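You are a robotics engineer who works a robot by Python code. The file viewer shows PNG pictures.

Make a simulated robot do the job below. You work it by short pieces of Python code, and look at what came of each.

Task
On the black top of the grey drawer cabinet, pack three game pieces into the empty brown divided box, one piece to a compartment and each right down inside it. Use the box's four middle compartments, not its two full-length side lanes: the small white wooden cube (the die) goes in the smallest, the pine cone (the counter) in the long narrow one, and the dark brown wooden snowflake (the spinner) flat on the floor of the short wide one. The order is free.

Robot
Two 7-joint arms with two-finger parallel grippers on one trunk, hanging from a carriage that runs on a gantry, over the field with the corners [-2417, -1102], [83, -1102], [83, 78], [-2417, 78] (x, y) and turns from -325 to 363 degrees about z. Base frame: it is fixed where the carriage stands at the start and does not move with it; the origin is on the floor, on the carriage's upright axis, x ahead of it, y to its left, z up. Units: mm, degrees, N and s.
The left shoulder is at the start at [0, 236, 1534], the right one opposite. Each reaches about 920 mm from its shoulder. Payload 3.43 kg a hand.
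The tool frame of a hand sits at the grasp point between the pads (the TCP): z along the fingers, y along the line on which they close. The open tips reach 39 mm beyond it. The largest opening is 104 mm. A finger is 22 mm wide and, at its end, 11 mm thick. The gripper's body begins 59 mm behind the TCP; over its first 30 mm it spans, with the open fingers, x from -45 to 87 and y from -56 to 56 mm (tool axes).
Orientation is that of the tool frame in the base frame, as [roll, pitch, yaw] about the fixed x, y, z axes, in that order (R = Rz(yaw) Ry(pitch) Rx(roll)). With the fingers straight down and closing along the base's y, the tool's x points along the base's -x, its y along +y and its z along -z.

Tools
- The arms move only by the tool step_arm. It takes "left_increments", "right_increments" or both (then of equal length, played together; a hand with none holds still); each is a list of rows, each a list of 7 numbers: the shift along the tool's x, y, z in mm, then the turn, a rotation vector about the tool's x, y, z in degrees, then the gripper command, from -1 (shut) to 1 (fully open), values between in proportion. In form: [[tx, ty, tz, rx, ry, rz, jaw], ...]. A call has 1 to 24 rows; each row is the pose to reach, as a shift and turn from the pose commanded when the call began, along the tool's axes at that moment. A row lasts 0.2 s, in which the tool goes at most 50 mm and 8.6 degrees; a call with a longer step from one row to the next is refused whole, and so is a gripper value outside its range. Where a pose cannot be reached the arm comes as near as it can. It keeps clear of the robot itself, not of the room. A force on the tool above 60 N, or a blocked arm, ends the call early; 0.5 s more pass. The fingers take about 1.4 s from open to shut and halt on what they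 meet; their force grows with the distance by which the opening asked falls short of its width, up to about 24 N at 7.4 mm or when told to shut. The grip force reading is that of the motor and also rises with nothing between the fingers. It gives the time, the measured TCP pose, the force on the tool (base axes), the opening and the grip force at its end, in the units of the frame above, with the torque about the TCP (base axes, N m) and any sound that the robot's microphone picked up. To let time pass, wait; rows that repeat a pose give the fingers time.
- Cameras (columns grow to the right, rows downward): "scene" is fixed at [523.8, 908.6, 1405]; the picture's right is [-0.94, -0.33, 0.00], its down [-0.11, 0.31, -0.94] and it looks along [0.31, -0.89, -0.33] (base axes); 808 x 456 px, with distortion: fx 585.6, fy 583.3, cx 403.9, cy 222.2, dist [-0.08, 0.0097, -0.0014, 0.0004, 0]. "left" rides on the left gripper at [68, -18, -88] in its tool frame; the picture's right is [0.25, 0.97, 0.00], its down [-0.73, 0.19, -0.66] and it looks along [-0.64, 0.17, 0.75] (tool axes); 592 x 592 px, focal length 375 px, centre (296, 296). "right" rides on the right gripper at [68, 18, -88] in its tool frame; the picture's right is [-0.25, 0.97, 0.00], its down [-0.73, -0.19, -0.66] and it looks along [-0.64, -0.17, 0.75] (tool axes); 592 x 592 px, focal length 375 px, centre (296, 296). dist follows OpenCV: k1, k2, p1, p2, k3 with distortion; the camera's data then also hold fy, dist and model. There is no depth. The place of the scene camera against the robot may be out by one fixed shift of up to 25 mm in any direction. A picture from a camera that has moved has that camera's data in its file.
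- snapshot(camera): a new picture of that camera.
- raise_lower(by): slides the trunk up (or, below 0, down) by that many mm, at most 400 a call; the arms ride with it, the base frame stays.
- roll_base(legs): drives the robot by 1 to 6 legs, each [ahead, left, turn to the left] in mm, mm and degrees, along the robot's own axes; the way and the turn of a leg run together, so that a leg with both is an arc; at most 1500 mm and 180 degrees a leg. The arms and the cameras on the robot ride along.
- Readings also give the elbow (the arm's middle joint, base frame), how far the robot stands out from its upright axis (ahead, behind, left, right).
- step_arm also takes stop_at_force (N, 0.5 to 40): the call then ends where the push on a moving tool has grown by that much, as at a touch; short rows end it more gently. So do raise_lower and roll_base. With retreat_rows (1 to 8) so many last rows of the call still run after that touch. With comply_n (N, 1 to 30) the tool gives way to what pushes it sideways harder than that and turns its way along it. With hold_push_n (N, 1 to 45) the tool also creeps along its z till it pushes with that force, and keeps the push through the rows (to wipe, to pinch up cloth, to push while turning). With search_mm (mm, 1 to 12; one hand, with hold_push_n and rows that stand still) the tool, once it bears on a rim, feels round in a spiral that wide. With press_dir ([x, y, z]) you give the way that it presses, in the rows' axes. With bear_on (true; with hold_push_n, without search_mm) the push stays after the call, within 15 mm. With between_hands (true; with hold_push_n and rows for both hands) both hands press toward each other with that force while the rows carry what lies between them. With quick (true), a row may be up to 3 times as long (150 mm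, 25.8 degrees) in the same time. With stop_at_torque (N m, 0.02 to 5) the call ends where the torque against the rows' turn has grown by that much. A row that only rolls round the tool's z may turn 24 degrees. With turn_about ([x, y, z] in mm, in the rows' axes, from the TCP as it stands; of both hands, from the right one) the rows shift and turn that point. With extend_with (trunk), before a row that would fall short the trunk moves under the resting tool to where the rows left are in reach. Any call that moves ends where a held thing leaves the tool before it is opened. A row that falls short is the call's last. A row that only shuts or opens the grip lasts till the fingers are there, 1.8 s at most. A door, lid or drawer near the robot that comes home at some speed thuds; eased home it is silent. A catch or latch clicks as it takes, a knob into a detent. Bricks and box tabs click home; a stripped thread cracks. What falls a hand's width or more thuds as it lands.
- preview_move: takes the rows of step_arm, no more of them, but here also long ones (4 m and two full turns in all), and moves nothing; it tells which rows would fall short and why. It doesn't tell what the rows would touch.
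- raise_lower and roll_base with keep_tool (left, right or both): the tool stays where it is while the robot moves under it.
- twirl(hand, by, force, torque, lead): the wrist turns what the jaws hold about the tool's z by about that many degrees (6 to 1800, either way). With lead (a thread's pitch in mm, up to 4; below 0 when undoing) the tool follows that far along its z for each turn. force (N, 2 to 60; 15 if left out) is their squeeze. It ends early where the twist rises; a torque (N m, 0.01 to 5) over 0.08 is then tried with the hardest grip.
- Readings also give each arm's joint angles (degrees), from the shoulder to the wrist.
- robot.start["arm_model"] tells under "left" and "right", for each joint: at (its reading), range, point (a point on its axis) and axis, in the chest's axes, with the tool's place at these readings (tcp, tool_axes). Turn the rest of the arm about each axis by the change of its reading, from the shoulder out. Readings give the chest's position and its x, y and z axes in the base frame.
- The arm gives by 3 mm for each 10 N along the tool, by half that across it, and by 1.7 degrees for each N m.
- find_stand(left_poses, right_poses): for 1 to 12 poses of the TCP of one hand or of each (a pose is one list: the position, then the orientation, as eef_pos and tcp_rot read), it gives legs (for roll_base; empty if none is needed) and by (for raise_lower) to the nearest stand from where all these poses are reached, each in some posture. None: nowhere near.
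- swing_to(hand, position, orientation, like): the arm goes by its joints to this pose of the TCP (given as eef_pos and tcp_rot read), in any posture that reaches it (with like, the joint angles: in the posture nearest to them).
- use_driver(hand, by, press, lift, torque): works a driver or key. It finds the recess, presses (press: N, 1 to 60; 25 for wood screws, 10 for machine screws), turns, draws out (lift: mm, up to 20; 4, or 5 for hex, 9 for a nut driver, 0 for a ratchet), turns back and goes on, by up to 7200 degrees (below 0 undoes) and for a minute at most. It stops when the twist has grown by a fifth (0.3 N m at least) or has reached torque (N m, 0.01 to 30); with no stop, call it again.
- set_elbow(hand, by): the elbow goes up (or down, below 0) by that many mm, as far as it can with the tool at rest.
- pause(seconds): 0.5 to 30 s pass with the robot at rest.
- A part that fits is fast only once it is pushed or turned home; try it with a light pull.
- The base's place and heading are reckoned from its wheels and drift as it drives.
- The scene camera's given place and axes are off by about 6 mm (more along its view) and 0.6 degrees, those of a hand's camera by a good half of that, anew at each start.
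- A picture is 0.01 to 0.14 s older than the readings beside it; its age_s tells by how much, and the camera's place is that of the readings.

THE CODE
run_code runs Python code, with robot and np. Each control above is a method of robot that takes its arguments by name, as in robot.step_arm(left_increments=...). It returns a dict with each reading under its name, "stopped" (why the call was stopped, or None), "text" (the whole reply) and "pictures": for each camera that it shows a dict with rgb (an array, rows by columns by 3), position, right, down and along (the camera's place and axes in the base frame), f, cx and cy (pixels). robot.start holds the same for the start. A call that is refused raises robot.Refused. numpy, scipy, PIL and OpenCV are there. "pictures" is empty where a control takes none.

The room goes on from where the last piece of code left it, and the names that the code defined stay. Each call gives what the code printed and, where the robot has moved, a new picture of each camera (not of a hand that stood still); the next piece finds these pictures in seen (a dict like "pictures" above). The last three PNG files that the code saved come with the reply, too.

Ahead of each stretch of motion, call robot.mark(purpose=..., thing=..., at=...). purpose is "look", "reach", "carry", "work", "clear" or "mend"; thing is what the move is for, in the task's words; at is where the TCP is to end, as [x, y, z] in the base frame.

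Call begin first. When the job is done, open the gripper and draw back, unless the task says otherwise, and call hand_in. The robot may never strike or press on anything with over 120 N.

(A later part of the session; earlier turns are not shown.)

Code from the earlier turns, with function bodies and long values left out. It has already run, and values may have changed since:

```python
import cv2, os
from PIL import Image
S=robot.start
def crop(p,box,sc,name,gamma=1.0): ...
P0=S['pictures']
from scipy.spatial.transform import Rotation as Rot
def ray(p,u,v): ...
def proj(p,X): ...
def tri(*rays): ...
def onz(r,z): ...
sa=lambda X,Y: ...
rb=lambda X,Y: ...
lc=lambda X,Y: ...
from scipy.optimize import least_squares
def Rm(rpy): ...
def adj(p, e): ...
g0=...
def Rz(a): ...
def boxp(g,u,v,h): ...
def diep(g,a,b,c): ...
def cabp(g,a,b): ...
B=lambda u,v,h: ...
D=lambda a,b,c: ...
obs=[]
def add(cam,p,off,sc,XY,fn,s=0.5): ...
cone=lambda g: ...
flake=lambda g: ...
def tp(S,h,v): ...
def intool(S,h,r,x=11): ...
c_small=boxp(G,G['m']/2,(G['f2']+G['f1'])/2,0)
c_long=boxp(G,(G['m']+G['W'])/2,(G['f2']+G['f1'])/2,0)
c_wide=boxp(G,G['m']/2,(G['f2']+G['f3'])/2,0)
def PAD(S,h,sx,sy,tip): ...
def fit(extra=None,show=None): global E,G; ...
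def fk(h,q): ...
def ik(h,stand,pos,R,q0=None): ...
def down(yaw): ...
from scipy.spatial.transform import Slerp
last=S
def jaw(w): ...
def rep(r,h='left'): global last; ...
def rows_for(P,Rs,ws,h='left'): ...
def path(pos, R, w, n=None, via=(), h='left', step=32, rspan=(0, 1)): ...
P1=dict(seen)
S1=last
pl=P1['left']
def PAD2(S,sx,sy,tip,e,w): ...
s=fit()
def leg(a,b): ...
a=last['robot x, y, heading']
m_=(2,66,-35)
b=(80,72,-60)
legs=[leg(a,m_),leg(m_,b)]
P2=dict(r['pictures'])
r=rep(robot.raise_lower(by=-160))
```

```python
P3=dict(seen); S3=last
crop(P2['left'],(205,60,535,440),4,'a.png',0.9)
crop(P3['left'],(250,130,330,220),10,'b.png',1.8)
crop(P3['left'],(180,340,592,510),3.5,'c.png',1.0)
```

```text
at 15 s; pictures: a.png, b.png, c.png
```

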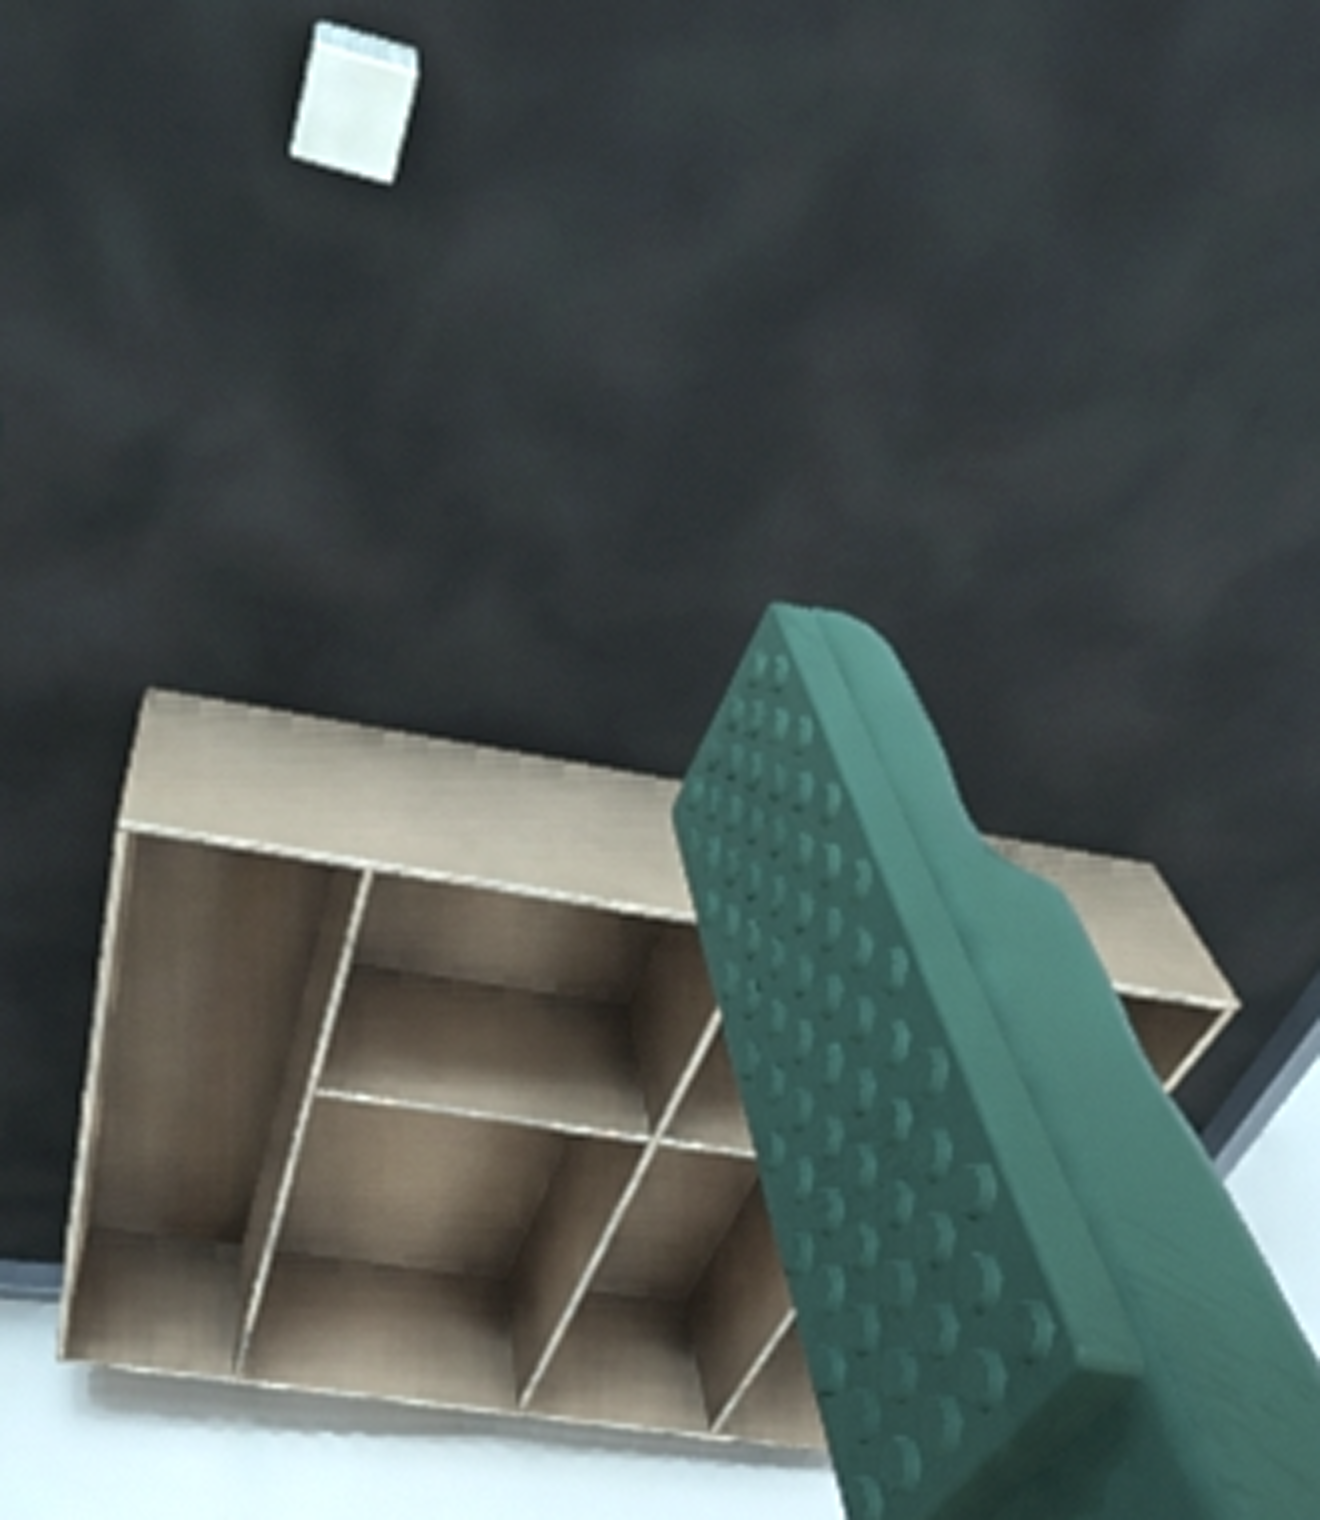

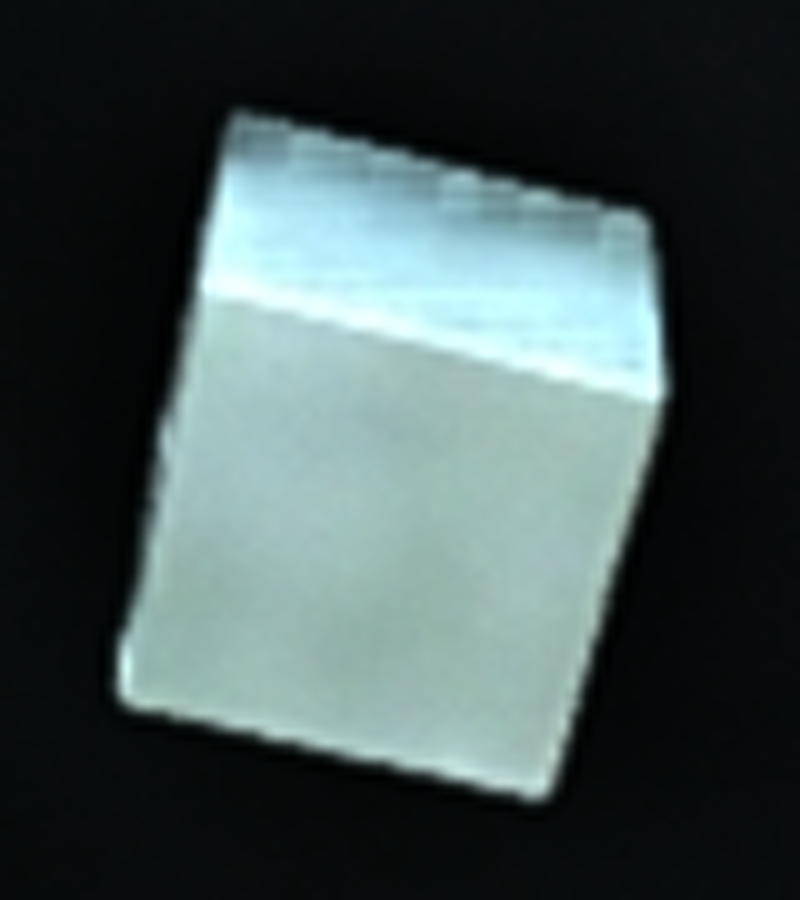

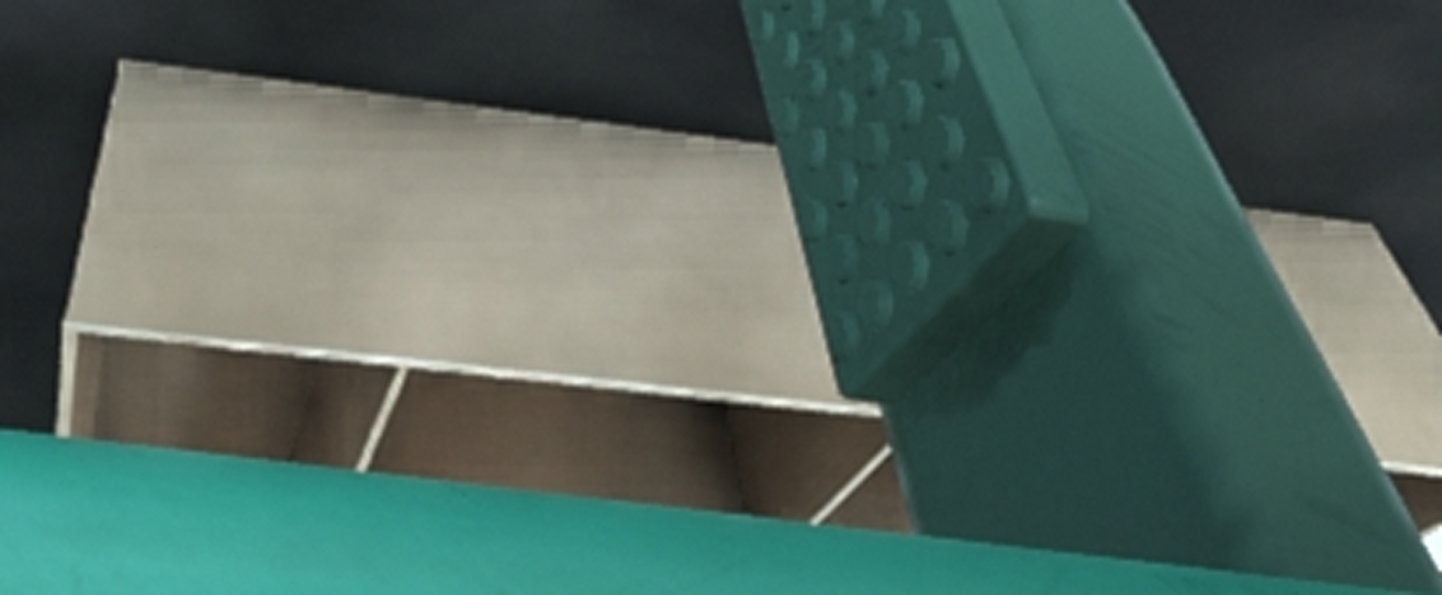

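```python
def toolcam(St,p,h):
    R=Rm(St[h+'_tcp_rot']); q=dict(p); q['position']=R.T@(p['position']-np.array(St[h+'_eef_pos']))
    for k in ['right','down','along']: q[k]=R.T@p[k]
    q['tool']=True
    return q
TC={h:toolcam(S,P0[h],h) for h in ['left','right']}
print(np.round(TC['left']['position'],2),np.round(toolcam(S3,P3['left'],'left')['position'],2))
obs=[o for o in obs if not ('PAD' in o[3].__qualname__)]
def PT(sx,sy,tip,e=None,w='pg'): return lambda g: np.array((sx*g['pw'],sy*g[w],(g['pt'] if tip else g['pz'])+(g[e] if e else 0)))
for h,off,XY,a in [('left',(400,190),(215,95),(1,1,1)),('left',(400,190),(627,768),(1,1,0)),('left',(400,190),(97,290),(-1,1,1)),('left',(400,190),(385,968),(-1,1,0)),
 ('left',(0,110),(536,96),(1,-1,1)),('left',(0,110),(544,353),(-1,-1,1)),('left',(0,110),(90,1004),(-1,-1,0)),
 ('right',(420,120),(72,89),(1,1,1)),('right',(420,120),(512,630),(1,1,0)),('right',(420,120),(72,326),(-1,1,1)),('right',(420,120),(445,920),(-1,1,0)),
 ('right',(0,200),(567,65),(1,-1,1)),('right',(0,200),(198,682),(1,-1,0)),('right',(0,200),(678,255),(-1,-1,1)),('right',(0,200),(408,868),(-1,-1,0))]:
    add(h,TC[h],off,4,XY,PT(*a),0.8)
for XY,a in [((955,211),(1,1,1)),((880,367),(-1,1,1)),((1183,783),(1,1,0)),((1022,940),(-1,1,0)),((371,67),(1,-1,1)),((112,606),(1,-1,0)),((133,820),(-1,-1,0))]:
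    add('left',TC['left'],(80,140),3,XY,PT(*a,'ext60','pg60'),0.8)
BL=lambda g:boxp(g,-1,g['L']+1,0)
for XY,fn in [((125,828),B(0,0,'H')),((148,688),B(-1,-1,0)),((369,867),B(0,'f3','H')),((1234,1004),B(0,'L','H')),((1153,863),BL),((313,1092),B('m','f3','H')),((653,1139),B('m','f2','H')),
   ((62,1358),B('W',0,'H')),((238,1376),B('W','f3','H')),((521,1409),B('W','f2','H')),((712,1433),B('W','f1','H')),
   ((317,19),D(-1,-1,0)),((416,47),D(-1,1,0)),((419,73),D(-1,1,1)),((290,155),D(1,-1,1)),((392,185),D(1,1,1))]:
    add('left',P2['left'],(205,60),4,XY,fn,0.4)
for XY,fn in [((232,105),D(-1,-1,0)),((650,208),D(-1,1,0)),((202,288),D(-1,-1,1)),((668,398),D(-1,1,1)),((113,705),D(1,-1,1)),((548,805),D(1,1,1))]:
    add('left',P3['left'],(250,130),10,XY,fn)
for XY,fn in [((70,326),B(0,0,'H')),((119,59),B(-1,-1,0)),((405,363),B(0,'f3','H')),((1372,222),BL)]:
    add('left',P3['left'],(180,340),3.5,XY,fn)
for p in [P0['left'],P0['right'],P1['left'],P0['scene']]: p['pre']=True
PE={}
def adj2(p,e,g,pe=None):
    q=dict(p)
    if pe is not None:
        R=Rot.from_rotvec(np.radians(pe[3:])).as_matrix(); q['position']=q['position']+pe[:3]
        for k in ['right','down','along']: q[k]=R@q[k]
    if p.get('pre'):
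        R=Rz(g['oyaw']); q['position']=R@q['position']+[g['ox'],g['oy'],0]
        for k in ['right','down','along']: q[k]=R@q[k]
    return adj(q,e)
g0.update(ox=0,oy=0,oyaw=0)
def fit(extra=None,show=None):
    global G,E,PE
    nm=list(g0.keys()); ids=list(dict.fromkeys(id(o[1]) for o in obs if o[0]!='scene' and not o[1].get('tool'))); n0=len(nm)+18
    def unpack(x): return dict(zip(nm,x[:len(nm)])),{c:x[len(nm)+6*i:len(nm)+6*i+6] for i,c in enumerate(['scene','left','right'])},{k:x[n0+6*i:n0+6*i+6] for i,k in enumerate(ids)}
    def res(x):
        g,e,pe=unpack(x); r=[]; cache={}
        for cam,p,uv,fn,s in obs:
            if id(p) not in cache: cache[id(p)]=adj2(p,e[cam],g,pe.get(id(p)))
            r+=list((proj(cache[id(p)],fn(g))[0]-uv)/s)
        r+=list(e['scene']/np.array([14,14,25,.4,.4,.4]))
        for c in ['left','right']: r+=list(e[c]/np.array([2.5,2.5,12,.3,.3,.3]))
        r+=[(g['pw']-11)/.5,(g['pg']-52.5)/.5,(g['pt']-39)/.7,g['ox']/3,g['oy']/3,g['oyaw']/.4]
        for v in pe.values(): r+=list(v/np.array([.6,.6,.6,.15,.15,.15]))
        if extra: r+=list(extra(g))
        return np.array(r)
    s=least_squares(res,np.concatenate([[G.get(k,g0[k]) for k in nm],E['scene'],E['left'],E['right']]+[PE.get(k,np.zeros(6)) for k in ids]),loss='soft_l1',f_scale=2,x_scale='jac',max_nfev=15)
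    G,E,PE=unpack(s.x); sd=np.sqrt(np.diag(np.linalg.pinv(s.jac.T@s.jac)))
    print({k:(round(float(G[k]),1),round(float(d),1)) for k,d in zip(nm,sd)}); print({k:np.round(v,2).tolist() for k,v in E.items()}); print([np.round(v,2).tolist() for v in PE.values()]); print('rms',np.sqrt((s.fun**2).mean()))
    return s
def Rz(a):
    c,s_=np.cos(np.radians(a)),np.sin(np.radians(a)); return np.array([[c,-s_,0],[s_,c,0],[0,0,1.]])
def cam(p,c='left'): return adj2(p,E[c],G,PE.get(id(p)))
s=fit()
```

```text
[ 67.8 -17.7 -88.4] [ 69.4 -18.1 -87.1]
{'bx': (782.0, 1.2), 'by': (128.9, 0.8), 'byaw': (-5.2, 0.1), 'zt': (959.1, 1.3), 'H': (55.4, 0.3), 'L': (274.6, 1.0), 'W': (215.7, 1.0), 'f3': (56.7, 0.3), 'f2': (150.9, 0.6), 'f1': (217.5, 0.8), 'm': (77.5, 0.4), 'dx': (642.0, 0.8), 'dy': (166.4, 0.6), 'dyaw': (-8.0, 0.3), 'ds': (19.0, 0.1), 'cx': (834.5, 2.3), 'cy': (46.6, 1.8), 'cz': (1012.1, 2.1), 'sx': (838.1, 2.7), 'sy': (-39.0, 1.7), 'kx0': (573.7, 2.0), 'ky0': (-200.4, 2.6), 'kyaw': (0.0, 0.3), 'kW': (460.2, 3.6), 'kL': (676.9, 3.6), 'kz': (966.8, 2.4), 'pw': (10.5, 0.1), 'pz': (-30.3, 0.7), 'pg': (52.6, 0.4), 'pt': (38.8, 0.7), 'fl': (2.8, 1.3), 'ext60': (-8.0, 0.2), 'pg60': (30.6, 0.2), 'ox': (0.2, 0.9), 'oy': (0.0, 1.6), 'oyaw': (-0.0, 0.1)}
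{'scene': [1.57, 8.14, -27.5, -0.02, -0.08, 0.17], 'left': [0.89, -1.1, 14.87, -0.47, -0.47, -0.02], 'right': [-0.11, 1.57, 6.43, -0.06, 0.18, 0.01]}
[[0.05, 0.03, -0.62, 0.01, 0.12, 0.07], [-0.04, 0.25, -0.1, 0.09, 0.11, 0.12], [0.0, -0.3, 0.33, -0.04, 0.03, -0.16], [-0.49, -0.53, 0.13, 0.0, -0.05, -0.12], [1.18, 0.4, 0.34, -0.02, -0.18, 0.01]]
rms 0.7783393652475845
at 15 s; pictures: none, as the robot has not moved
```

```python
def sync(p=None):
    global last
    if p is None: p=robot.snapshot(camera='left')['pictures']['left']
    Cw=np.stack([p['right'],p['down'],p['along']],1); t=TC['left']; Ct=np.stack([t['right'],t['down'],t['along']],1)
    R=Rot.from_matrix(Cw@np.linalg.inv(Ct)); last=dict(last)
    last['left_eef_pos']=(p['position']-R.as_matrix()@t['position']).tolist(); last['left_tcp_rot']=R.as_euler('xyz',degrees=True).tolist()
    print('now',np.array(last['left_eef_pos']),np.array(last['left_tcp_rot'])); return p
sync()
rows=path([641.5,166.2,990],down(-8),34,n=6)
robot.mark(purpose='reach',thing='small white wooden cube (the die)',at=[641.5,166.2,990])
r=rep(robot.step_arm(left_increments=rows))
```

```text
now [ 633.   168.9 1046.4] [179.9   0.  171.8]
t 16.4 stopped None | pos [643.1, 166.0, 990.0] rot [-179.9, 0.0, 171.8] F [-0.4, 0.3, -0.3] w 33.6 g 0.1 
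  q [56.9, -35.1, 54.1, 92.5, 122.1, 145.2, 117.1] base [79.2, 66.9, -60.2] chest [79.7, 68.7, 1376.1] []
at 16 s; pictures: scene, left
```

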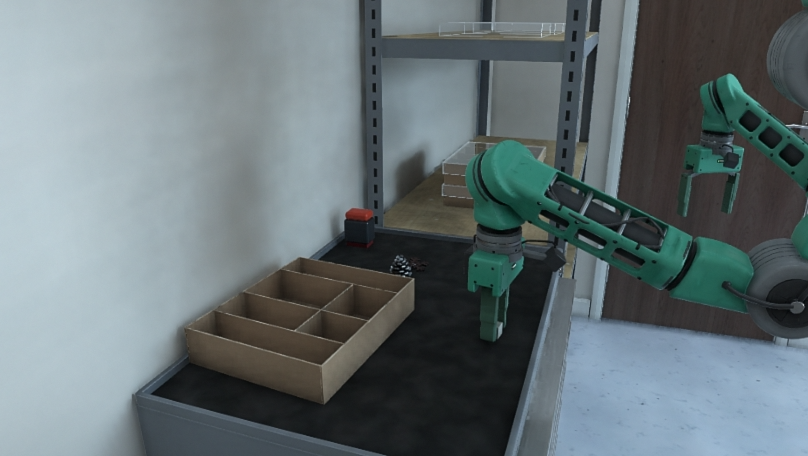

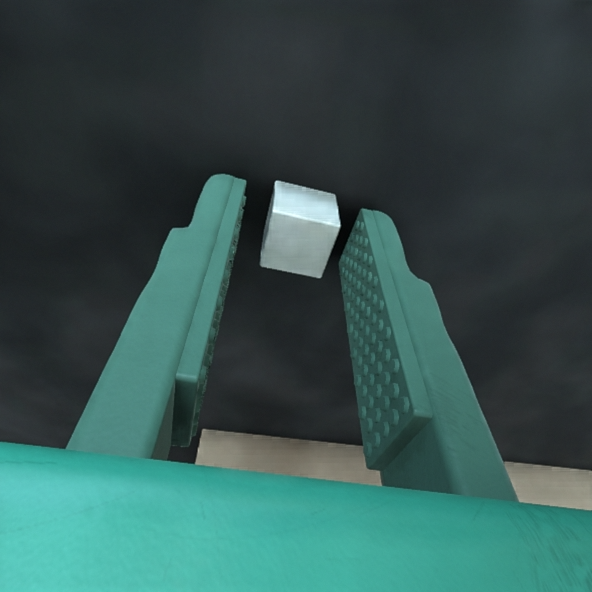

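```python
P4=dict(seen); sync(P4['left'])
def tcam(): return adj(TC['left'],E['left'])
def onx(r,x): o,d=r; return o+d*(x-o[0])/d[0]
print(onx(ray(tcam(),246.5,180),10.5),onx(ray(tcam(),362,208.5),10.5))
robot.mark(purpose='reach',thing='small white wooden cube (the die)',at=[642,166,990])
r=rep(robot.step_arm(left_increments=[[0,0,0,0,0,0,jaw(12)]]))
```

```text
now [644.  166.2 990.6] [180.    0.1 171.8]
[ 10.5 -17.6  26.6] [10.5 17.7 26.2]
t 17.9 stopped None | pos [643.1, 166.0, 990.1] rot [-179.9, 0.0, 171.8] F [0.4, -0.5, -0.2] w 19.0 g 18.8 
  q [56.9, -35.1, 54.1, 92.6, 122.1, 145.2, 117.1] base [79.2, 66.9, -60.2] chest [79.7, 68.7, 1376.1] []
at 18 s; pictures: scene, left
```

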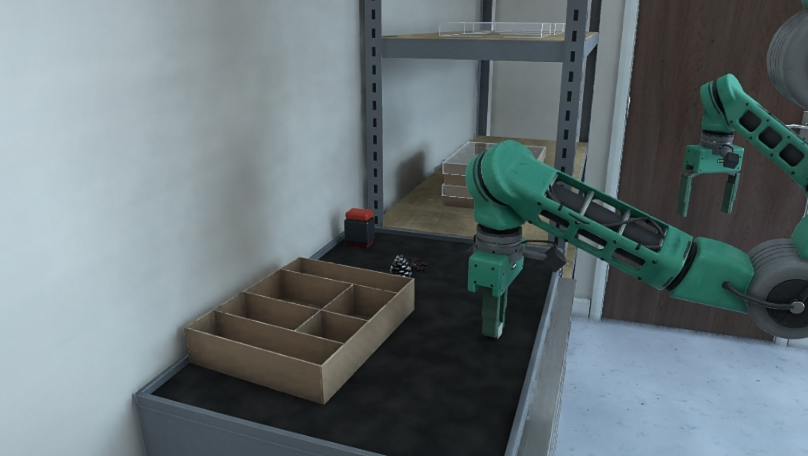

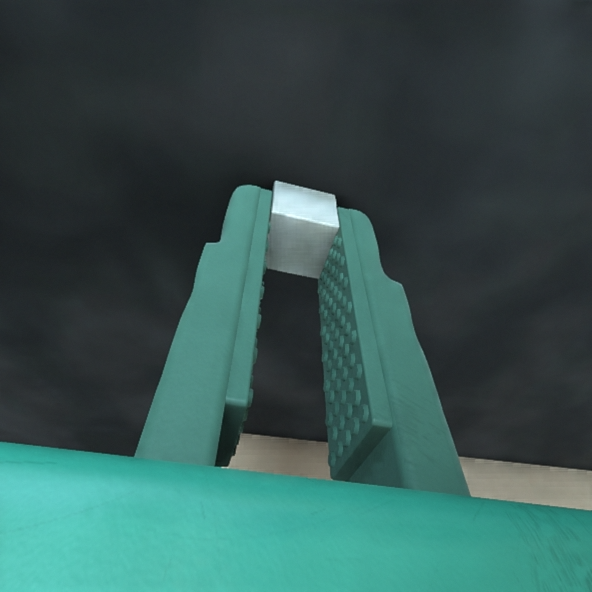

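```python
def centres():
    global c_small,c_long,c_wide
    c_small=boxp(G,G['m']/2,(G['f2']+G['f1'])/2,0); c_long=boxp(G,(G['m']+G['W'])/2,(G['f2']+G['f1'])/2,0); c_wide=boxp(G,G['m']/2,(G['f2']+G['f3'])/2,0); print(c_small,c_long,c_wide)
centres()
rows=path([c_small[0],c_small[1],1068],down(G['byaw']),12,via=[(643,166,1075),(770,260,1095)])
pv=robot.preview_move(left_increments=rows)['text']; print(pv,len(rows))
if pv.startswith('every'):
    robot.mark(purpose='carry',thing='small white wooden cube (the die)',at=[float(c_small[0]),float(c_small[1]),993])
    r=rep(robot.step_arm(left_increments=rows))
```

```text
[837.4 308.8 959.1] [944.8 299.  959.1] [830.1 228.7 959.1]
every row is in reach 14
t 21.1 stopped None | pos [837.8, 309.0, 1069.1] rot [-179.9, 0.2, 174.8] F [-0.4, -0.5, -0.5] w 19.0 g 18.7 
  q [72.6, 12.2, 55.6, 41.5, 125.8, 140.4, 108.2] base [79.2, 66.9, -60.2] chest [80.4, 69.5, 1379.6] []
at 21 s; pictures: scene, left
```

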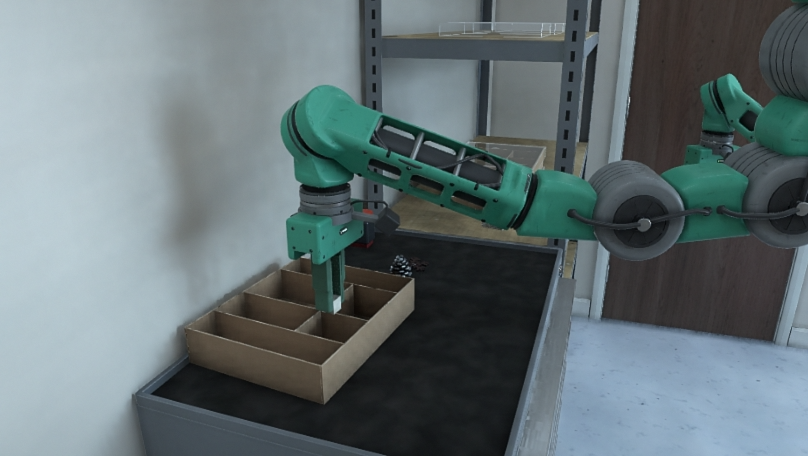

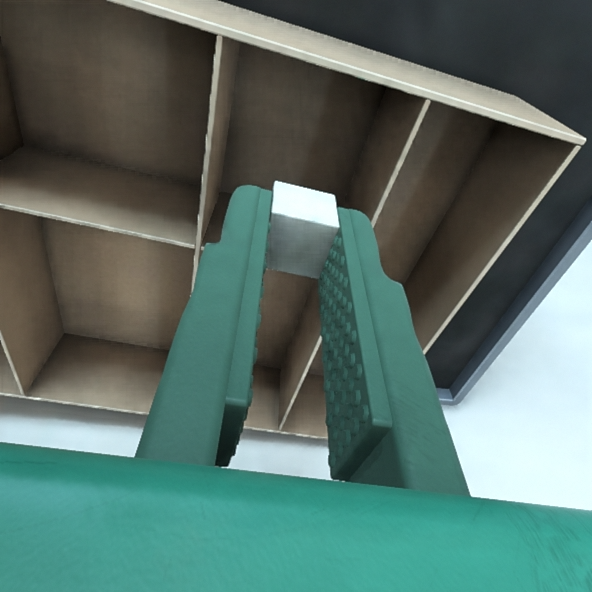

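```python
P5=dict(seen); S5=last
def boxlines(g,h=None):
    h=g['H'] if h is None else h
    L=[((0,v),(g['W'],v)) for v in (0,g['f3'],g['f2'],g['f1'],g['L'])]+[((u,0),(u,g['L'])) for u in (0,g['W'])]+[((g['m'],g['f3']),(g['m'],g['f1']))]
    return [(boxp(g,*a,h),boxp(g,*b,h)) for a,b in L]
def overlay(p,lines,name,box=(0,0,592,592),sc=2,gamma=.8,c='left',pc=None):
    x0,y0,x1,y1=box; im=cv2.resize((255*(p['rgb'][y0:y1,x0:x1]/255.)**gamma).astype(np.uint8),None,fx=sc,fy=sc,interpolation=cv2.INTER_CUBIC)
    pc=pc or cam(p,c)
    for a,b in lines:
        X=np.linspace(a,b,30); X=X[(X-pc['position'])@pc['along']>20]
        if len(X)>1: cv2.polylines(im,[np.int32(((proj(pc,X)-[x0,y0])*sc-.5)*16)],False,(255,0,0),1,cv2.LINE_AA,4)
    Image.fromarray(im).save(name)
overlay(P5['left'],boxlines(G),'a.png',(0,0,592,460),2.5)
crop(P5['left'],(190,0,592,180),3.5,'b.png',.8)
crop(P5['left'],(0,120,320,450),4,'c.png',.7)
```

```text
at 21 s; pictures: a.png, b.png, c.png
```

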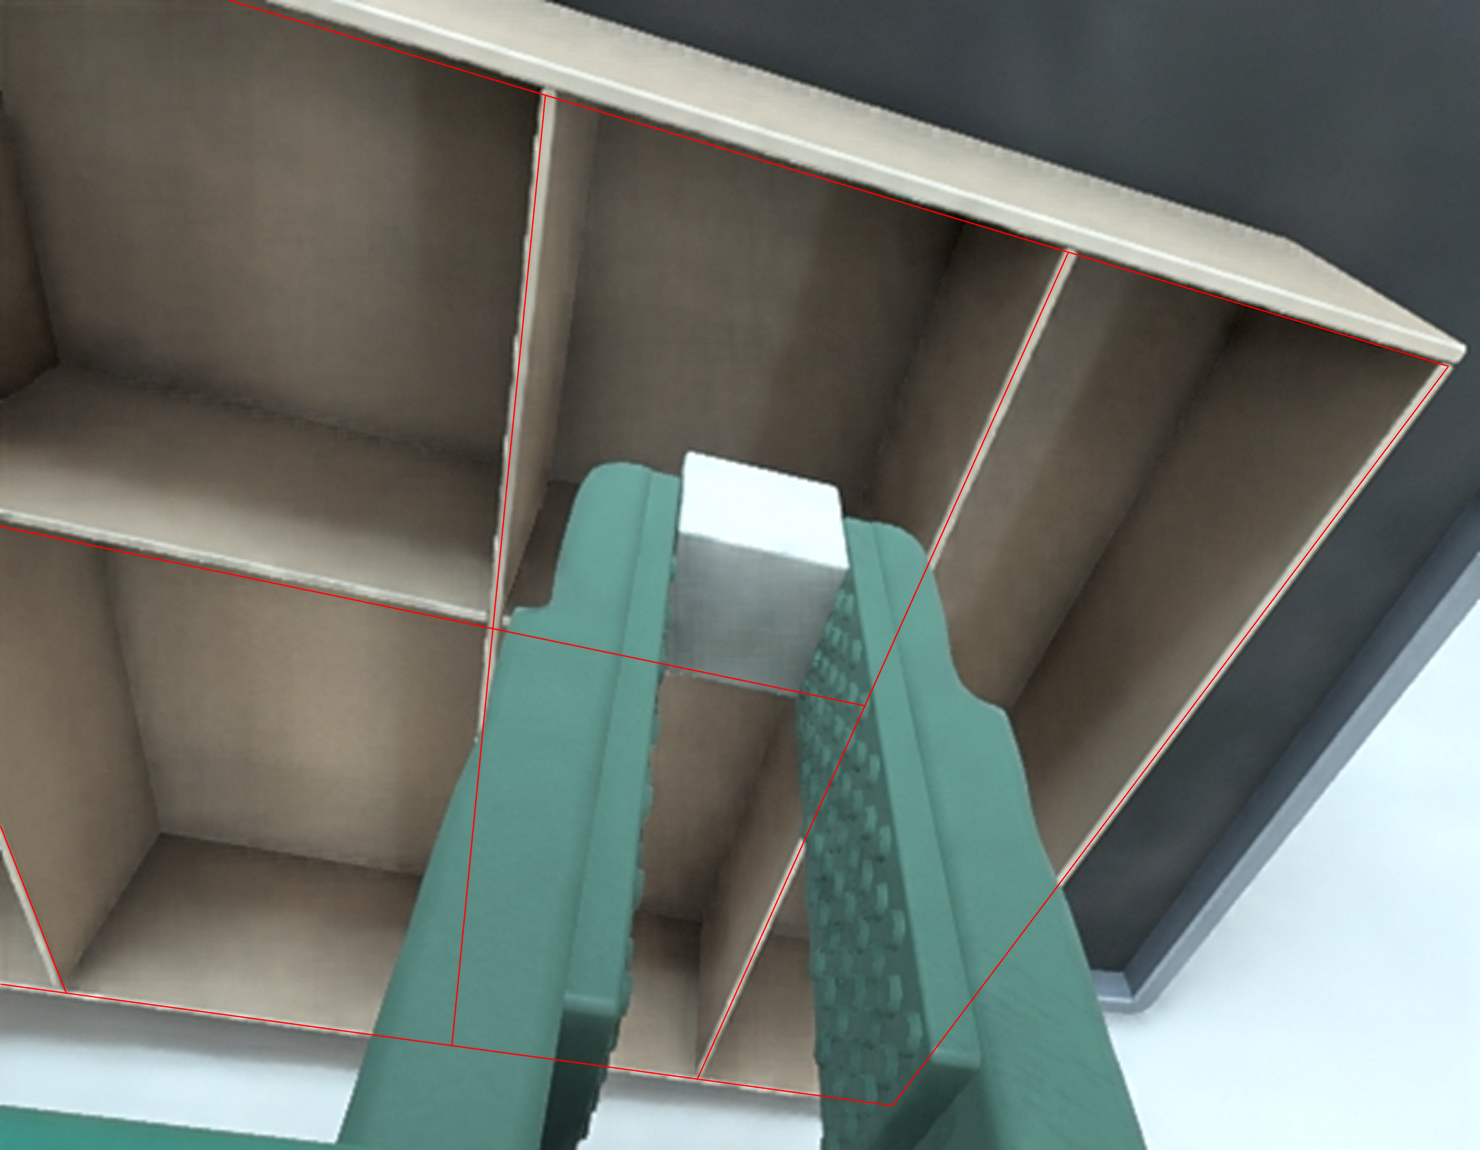

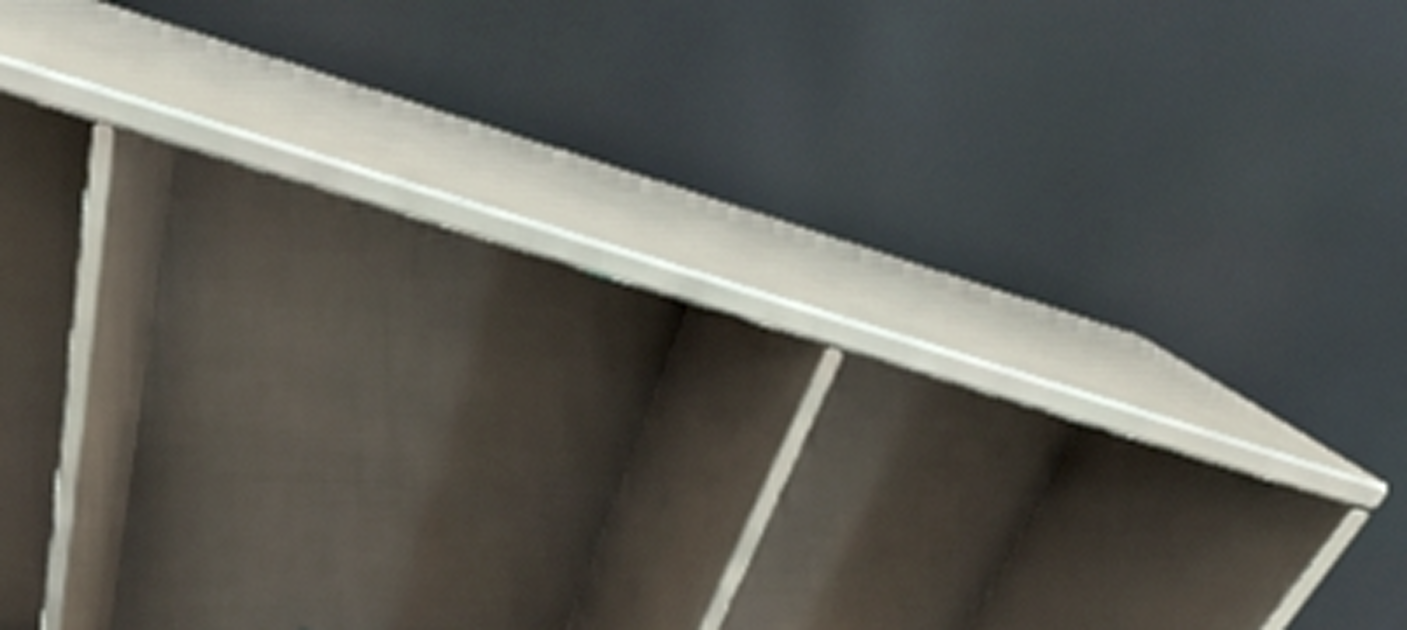

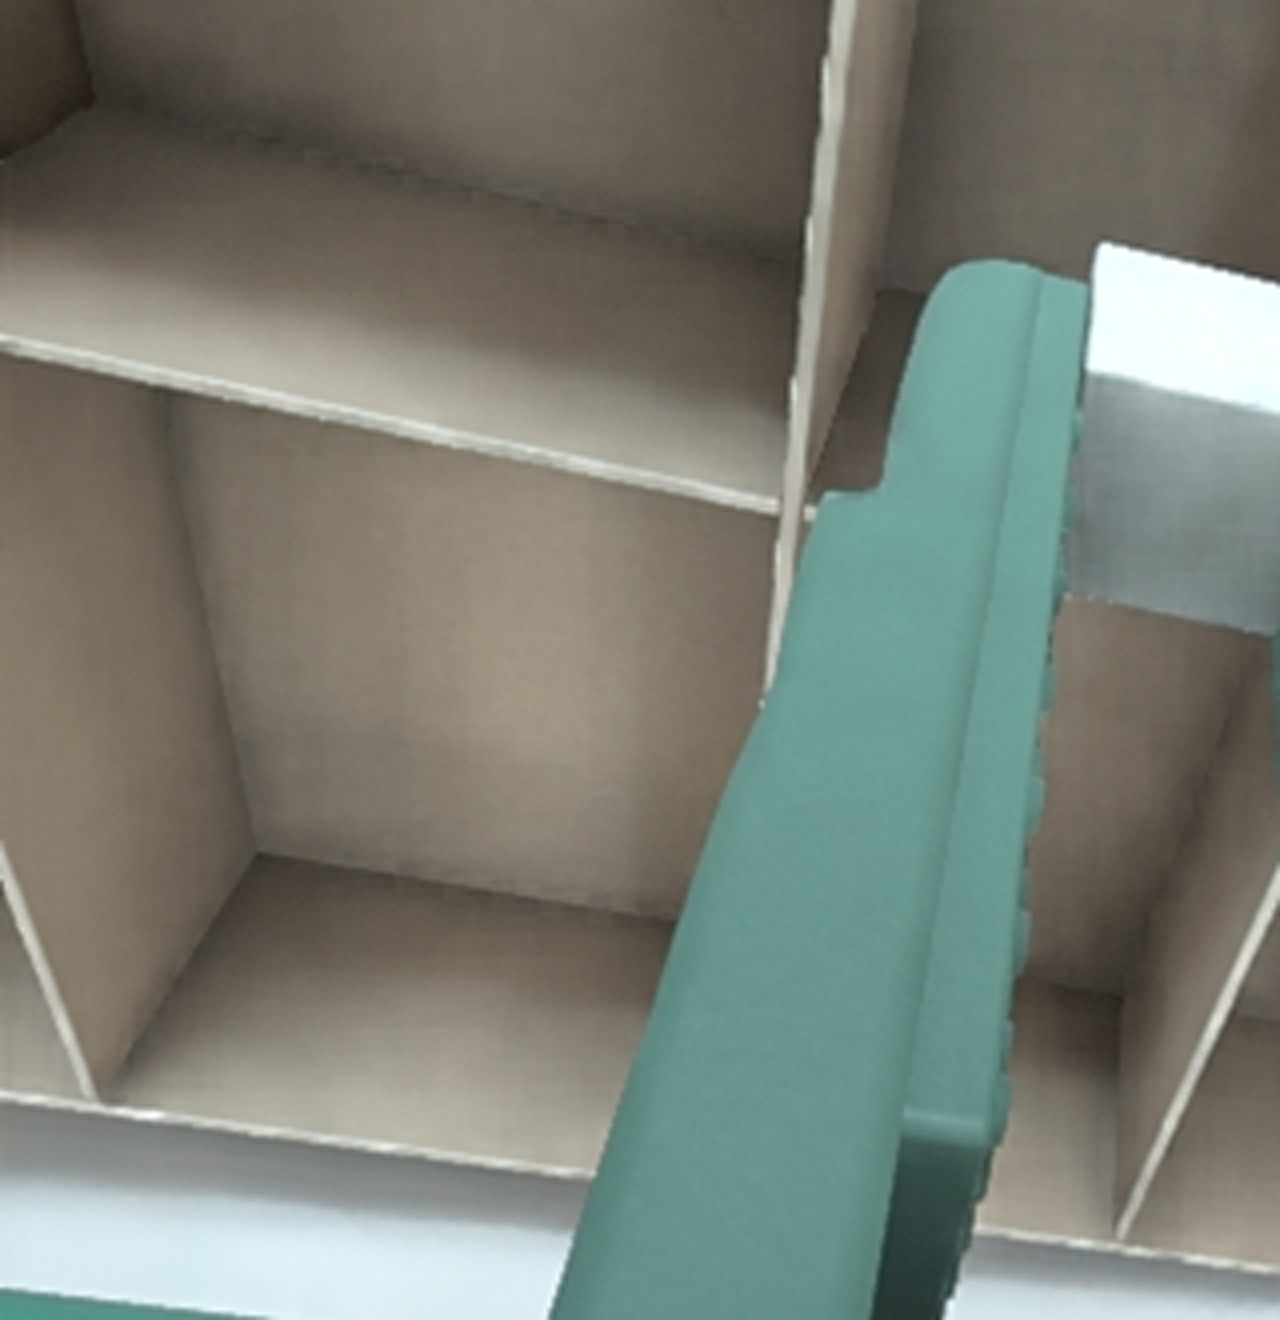

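```python
p=P5['left']
for XY,fn in [((105,108),B(0,'f2','H')),((843,332),B(0,'f1','H')),((1374,494),B(0,'L','H')),((1141,334),BL)]: add('left',p,(190,0),3.5,XY,fn,0.6)
for XY,fn in [((792,510),B('m','f2','H')),((97,1108),B('W','f3','H')),((1119,1247),B('W','f1','H'))]: add('left',p,(0,120),4,XY,fn,0.5)
for XY,fn in [((93,100),lambda g:boxp(g,g['m']-.8,g['f3']+.8,g['fl'])),((257,853),lambda g:boxp(g,g['W']-1,g['f3']+.8,g['fl'])),((1121,995),lambda g:boxp(g,g['W']-1,g['f1']-.8,g['fl'])),((880,288),lambda g:boxp(g,g['m']-.8,g['f2']+.8,g['fl']))]: add('left',p,(0,120),4,XY,fn,0.7)
s=fit(); centres()
robot.mark(purpose='carry',thing='small white wooden cube (the die)',at=[float(c_small[0]),float(c_small[1]),993])
r=rep(robot.step_arm(left_increments=path([c_small[0],c_small[1],1001],down(G['byaw']),12,n=5)))
if r['stopped'] is None:
    r=rep(robot.step_arm(left_increments=[[0,0,z,0,0,0,jaw(12)] for z in (2.5,4.5,6,7.5,9,10.5,12)],stop_at_force=2.5))
```

```text
{'bx': (780.7, 0.8), 'by': (129.7, 0.6), 'byaw': (-5.2, 0.1), 'zt': (959.8, 1.1), 'H': (55.2, 0.3), 'L': (273.7, 0.7), 'W': (214.8, 0.7), 'f3': (56.5, 0.2), 'f2': (150.6, 0.4), 'f1': (216.9, 0.6), 'm': (77.2, 0.3), 'dx': (641.2, 0.6), 'dy': (166.7, 0.5), 'dyaw': (-7.9, 0.3), 'ds': (19.0, 0.1), 'cx': (833.3, 2.0), 'cy': (47.4, 1.7), 'cz': (1012.6, 2.0), 'sx': (837.1, 2.6), 'sy': (-38.1, 1.6), 'kx0': (573.4, 1.9), 'ky0': (-199.5, 2.5), 'kyaw': (0.1, 0.3), 'kW': (458.4, 3.4), 'kL': (675.5, 3.3), 'kz': (967.5, 2.3), 'pw': (10.5, 0.1), 'pz': (-30.3, 0.7), 'pg': (52.6, 0.4), 'pt': (38.8, 0.6), 'fl': (3.5, 0.5), 'ext60': (-8.0, 0.1), 'pg60': (30.6, 0.2), 'ox': (-0.1, 0.9), 'oy': (-0.2, 1.5), 'oyaw': (0.0, 0.1)}
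{'scene': [2.44, 8.67, -25.07, 0.01, -0.09, 0.14], 'left': [0.74, -1.0, 14.89, -0.41, -0.39, -0.04], 'right': [-0.19, 1.6, 6.44, -0.05, 0.22, 0.01]}
[[0.09, -0.06, -0.59, -0.03, 0.09, 0.03], [-0.0, 0.31, -0.09, 0.11, 0.11, 0.15], [-0.08, -0.27, 0.1, -0.05, 0.01, -0.15], [-0.86, -0.4, -0.03, -0.01, -0.05, -0.08], [0.63, 0.64, 0.51, -0.03, -0.19, 0.05], [0.69, -0.29, 0.19, 0.11, 0.15, 0.06]]
rms 0.7869048765021013
[835.7 309.2 959.8] [942.6 299.6 959.8] [828.5 229.3 959.8]
t 22.5 stopped None | pos [834.8, 309.3, 999.1] rot [-179.9, 0.2, 174.8] F [0.5, -1.3, 0.0] w 19.0 g 19.2 
  q [72.8, 11.1, 46.3, 45.6, 133.6, 129.1, 115.8] base [79.2, 66.9, -60.2] chest [80.3, 69.5, 1379.6] []
t 24.1 stopped stopped in row 5 (left hand): the force on the tool changed by as much as was asked; the commanded pose now lies on the row's line, as far along as the tool got | pos [834.8, 309.8, 993.2] rot [180.0, 0.1, 174.8] F [0.4, -0.1, 0.2] w 19.0 g 19.0 
  q [72.8, 11.5, 45.3, 45.5, 134.3, 128.0, 116.4] base [79.2, 66.9, -60.2] chest [80.3, 69.5, 1379.5] []
at 24 s; pictures: scene, left
```

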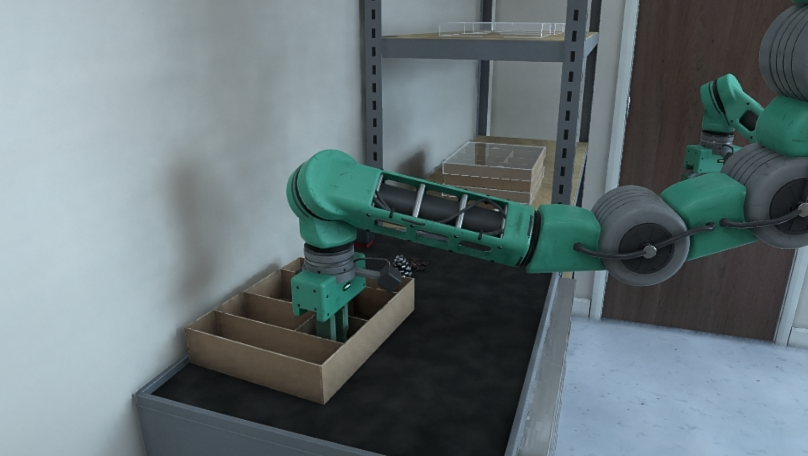

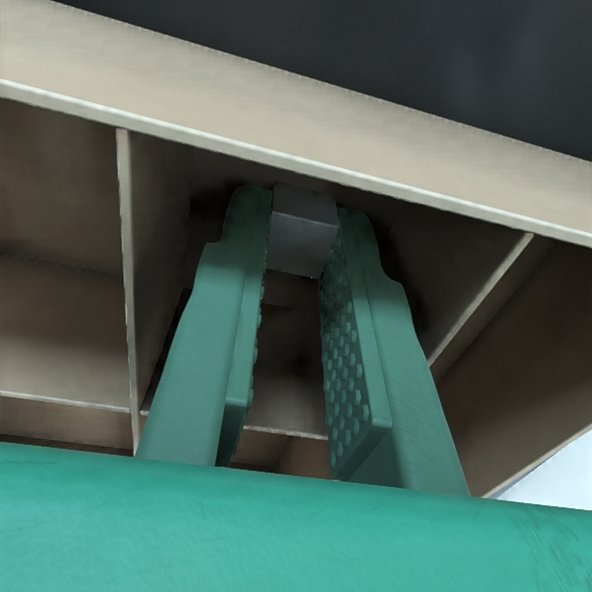

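```python
from math import comb
P6=dict(seen)
def bez(*C):
    C=np.array(C,float); k=len(C)-1; t=np.linspace(0,1,100)
    return sum(comb(k,i)*((1-t)**(k-i)*t**i)[:,None]*C[i] for i in range(k+1))
def curve(Q,R,n,wfun,s0=0,s1=0,ease=.6):
    # Q dense curve; turning only between arc length s0 and (total - s1)
    R0=Rm(last['left_tcp_rot']); L=np.r_[0,np.cumsum(np.linalg.norm(np.diff(Q,axis=0),axis=1)+1e-9)]
    u=np.arange(1,n+1)/n; u=(1-ease)*u+ease*(3*u**2-2*u**3); s=u*L[-1]
    P=np.stack([np.interp(s,L,Q[:,i]) for i in range(3)],1)
    Rs=Slerp([0,1],Rot.from_matrix([R0,R]))(np.clip((s-s0)/(L[-1]-s1-s0),0,1)).as_matrix()
    rows=rows_for(P,Rs,[wfun(x) for x in s]); A=np.vstack([np.zeros(7),rows])
    print('max step',np.linalg.norm(np.diff(A[:,:3],axis=0),axis=1).max().round(1),np.linalg.norm(np.diff(A[:,3:6],axis=0),axis=1).max().round(1))
    return rows
robot.mark(purpose='clear',thing='small white wooden cube (the die)',at=[835,310,1048])
r=rep(robot.step_arm(left_increments=[[0,0,0,0,0,0,jaw(27)]]+[[0,0,-z,0,0,0,jaw(27)] for z in (10,32,56)]))
p0=np.array(last['left_eef_pos'])
rows=curve(bez(p0,p0+[0,-10,35],(833,150,1090),(833,47,1075)),down(-95),15,lambda s:27 if s<15 else 70,s0=10,ease=.5)
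pv=robot.preview_move(left_increments=rows)['text']; print(pv)
if pv.startswith('every') and r['stopped'] is None:
    robot.mark(purpose='reach',thing='pine cone (the counter)',at=[833,47,995])
    r=rep(robot.step_arm(left_increments=rows))
```

```text
t 25.8 stopped None | pos [834.2, 308.0, 1048.8] rot [180.0, 0.2, 174.8] F [-0.2, 0.3, 0.1] w 26.7 g 0.1 
  q [72.6, 11.4, 52.1, 44.7, 127.4, 138.2, 109.8] base [79.2, 66.9, -60.2] chest [80.3, 69.5, 1379.5] []
max step 22.5 7.8
every row is in reach
t 29.3 stopped None | pos [833.8, 47.2, 1074.8] rot [-179.8, -0.2, 85.1] F [0.9, 0.7, 0.9] w 69.6 g 0.1 
  q [45.8, 11.2, 63.3, 32.2, 128.4, 136.4, 48.1] base [79.2, 66.9, -60.2] chest [79.7, 67.8, 1383.4] []
at 29 s; pictures: scene, left
```

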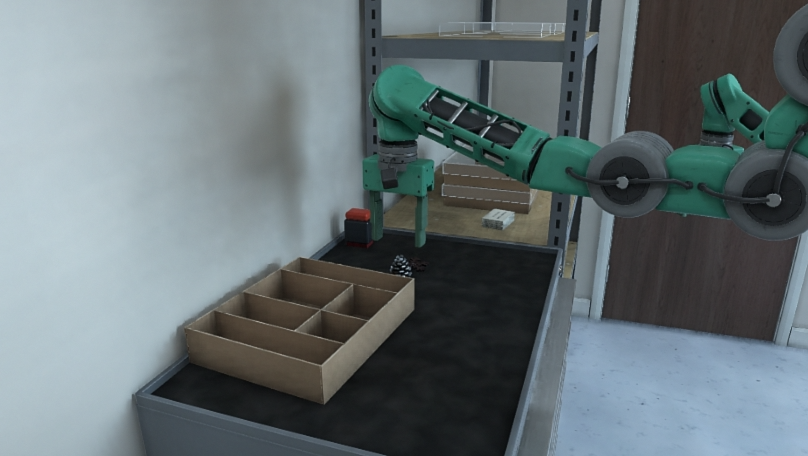

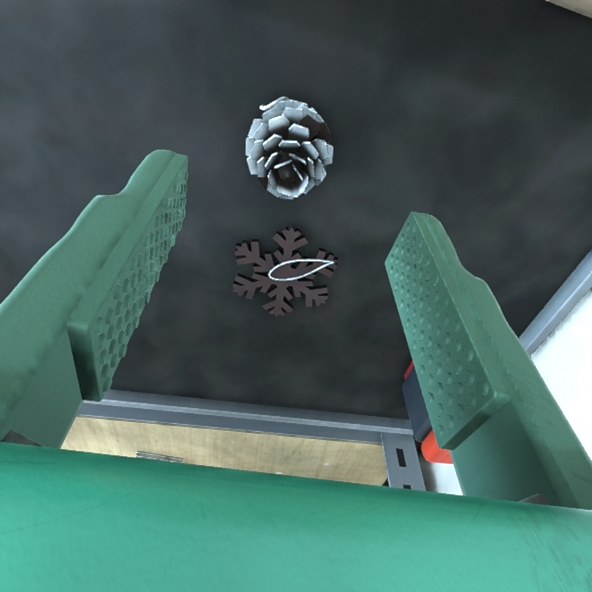

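```python
P7=dict(seen); S7=last
def ortho(p,z,cx,cy,half,sc,name,gamma=.7,c='left',pc=None,grid=10):
    # image: right = +x, up = +y
    pc=pc or cam(p,c); n=int(2*half*sc); xs=cx-half+(np.arange(n)+.5)/sc; ys=cy+half-(np.arange(n)+.5)/sc
    X,Y=np.meshgrid(xs,ys); uv=proj(pc,np.stack([X.ravel(),Y.ravel(),np.full(X.size,z)],1)).reshape(n,n,2).astype(np.float32)-.5
    im=cv2.remap((255*(p['rgb']/255.)**gamma).astype(np.uint8),uv[...,0],uv[...,1],cv2.INTER_CUBIC); raw=im.copy()
    for gx in np.arange(np.ceil((cx-half)/grid)*grid,cx+half,grid):
        cv2.putText(im,str(int(gx)),(int((gx-cx+half)*sc)-14,14),0,.45,(255,255,0),1)
        for gy in np.arange(np.ceil((cy-half)/grid)*grid,cy+half,grid):
            cv2.drawMarker(im,(int((gx-cx+half)*sc),int((cy+half-gy)*sc)),(255,255,0),0,5); cv2.putText(im,str(int(gy)),(0,int((cy+half-gy)*sc)+4),0,.45,(255,255,0),1)
    if name: Image.fromarray(im).save(name)
    return raw
crop(P7['left'],(220,85,350,325),6,'a.png',.7)
ortho(P7['left'],964.5,837,-38,50,10,'b.png',.6)
_=ortho(P7['left'],978,833,47,50,10,'c.png',.8)
```

```text
at 29 s; pictures: a.png, b.png, c.png
```

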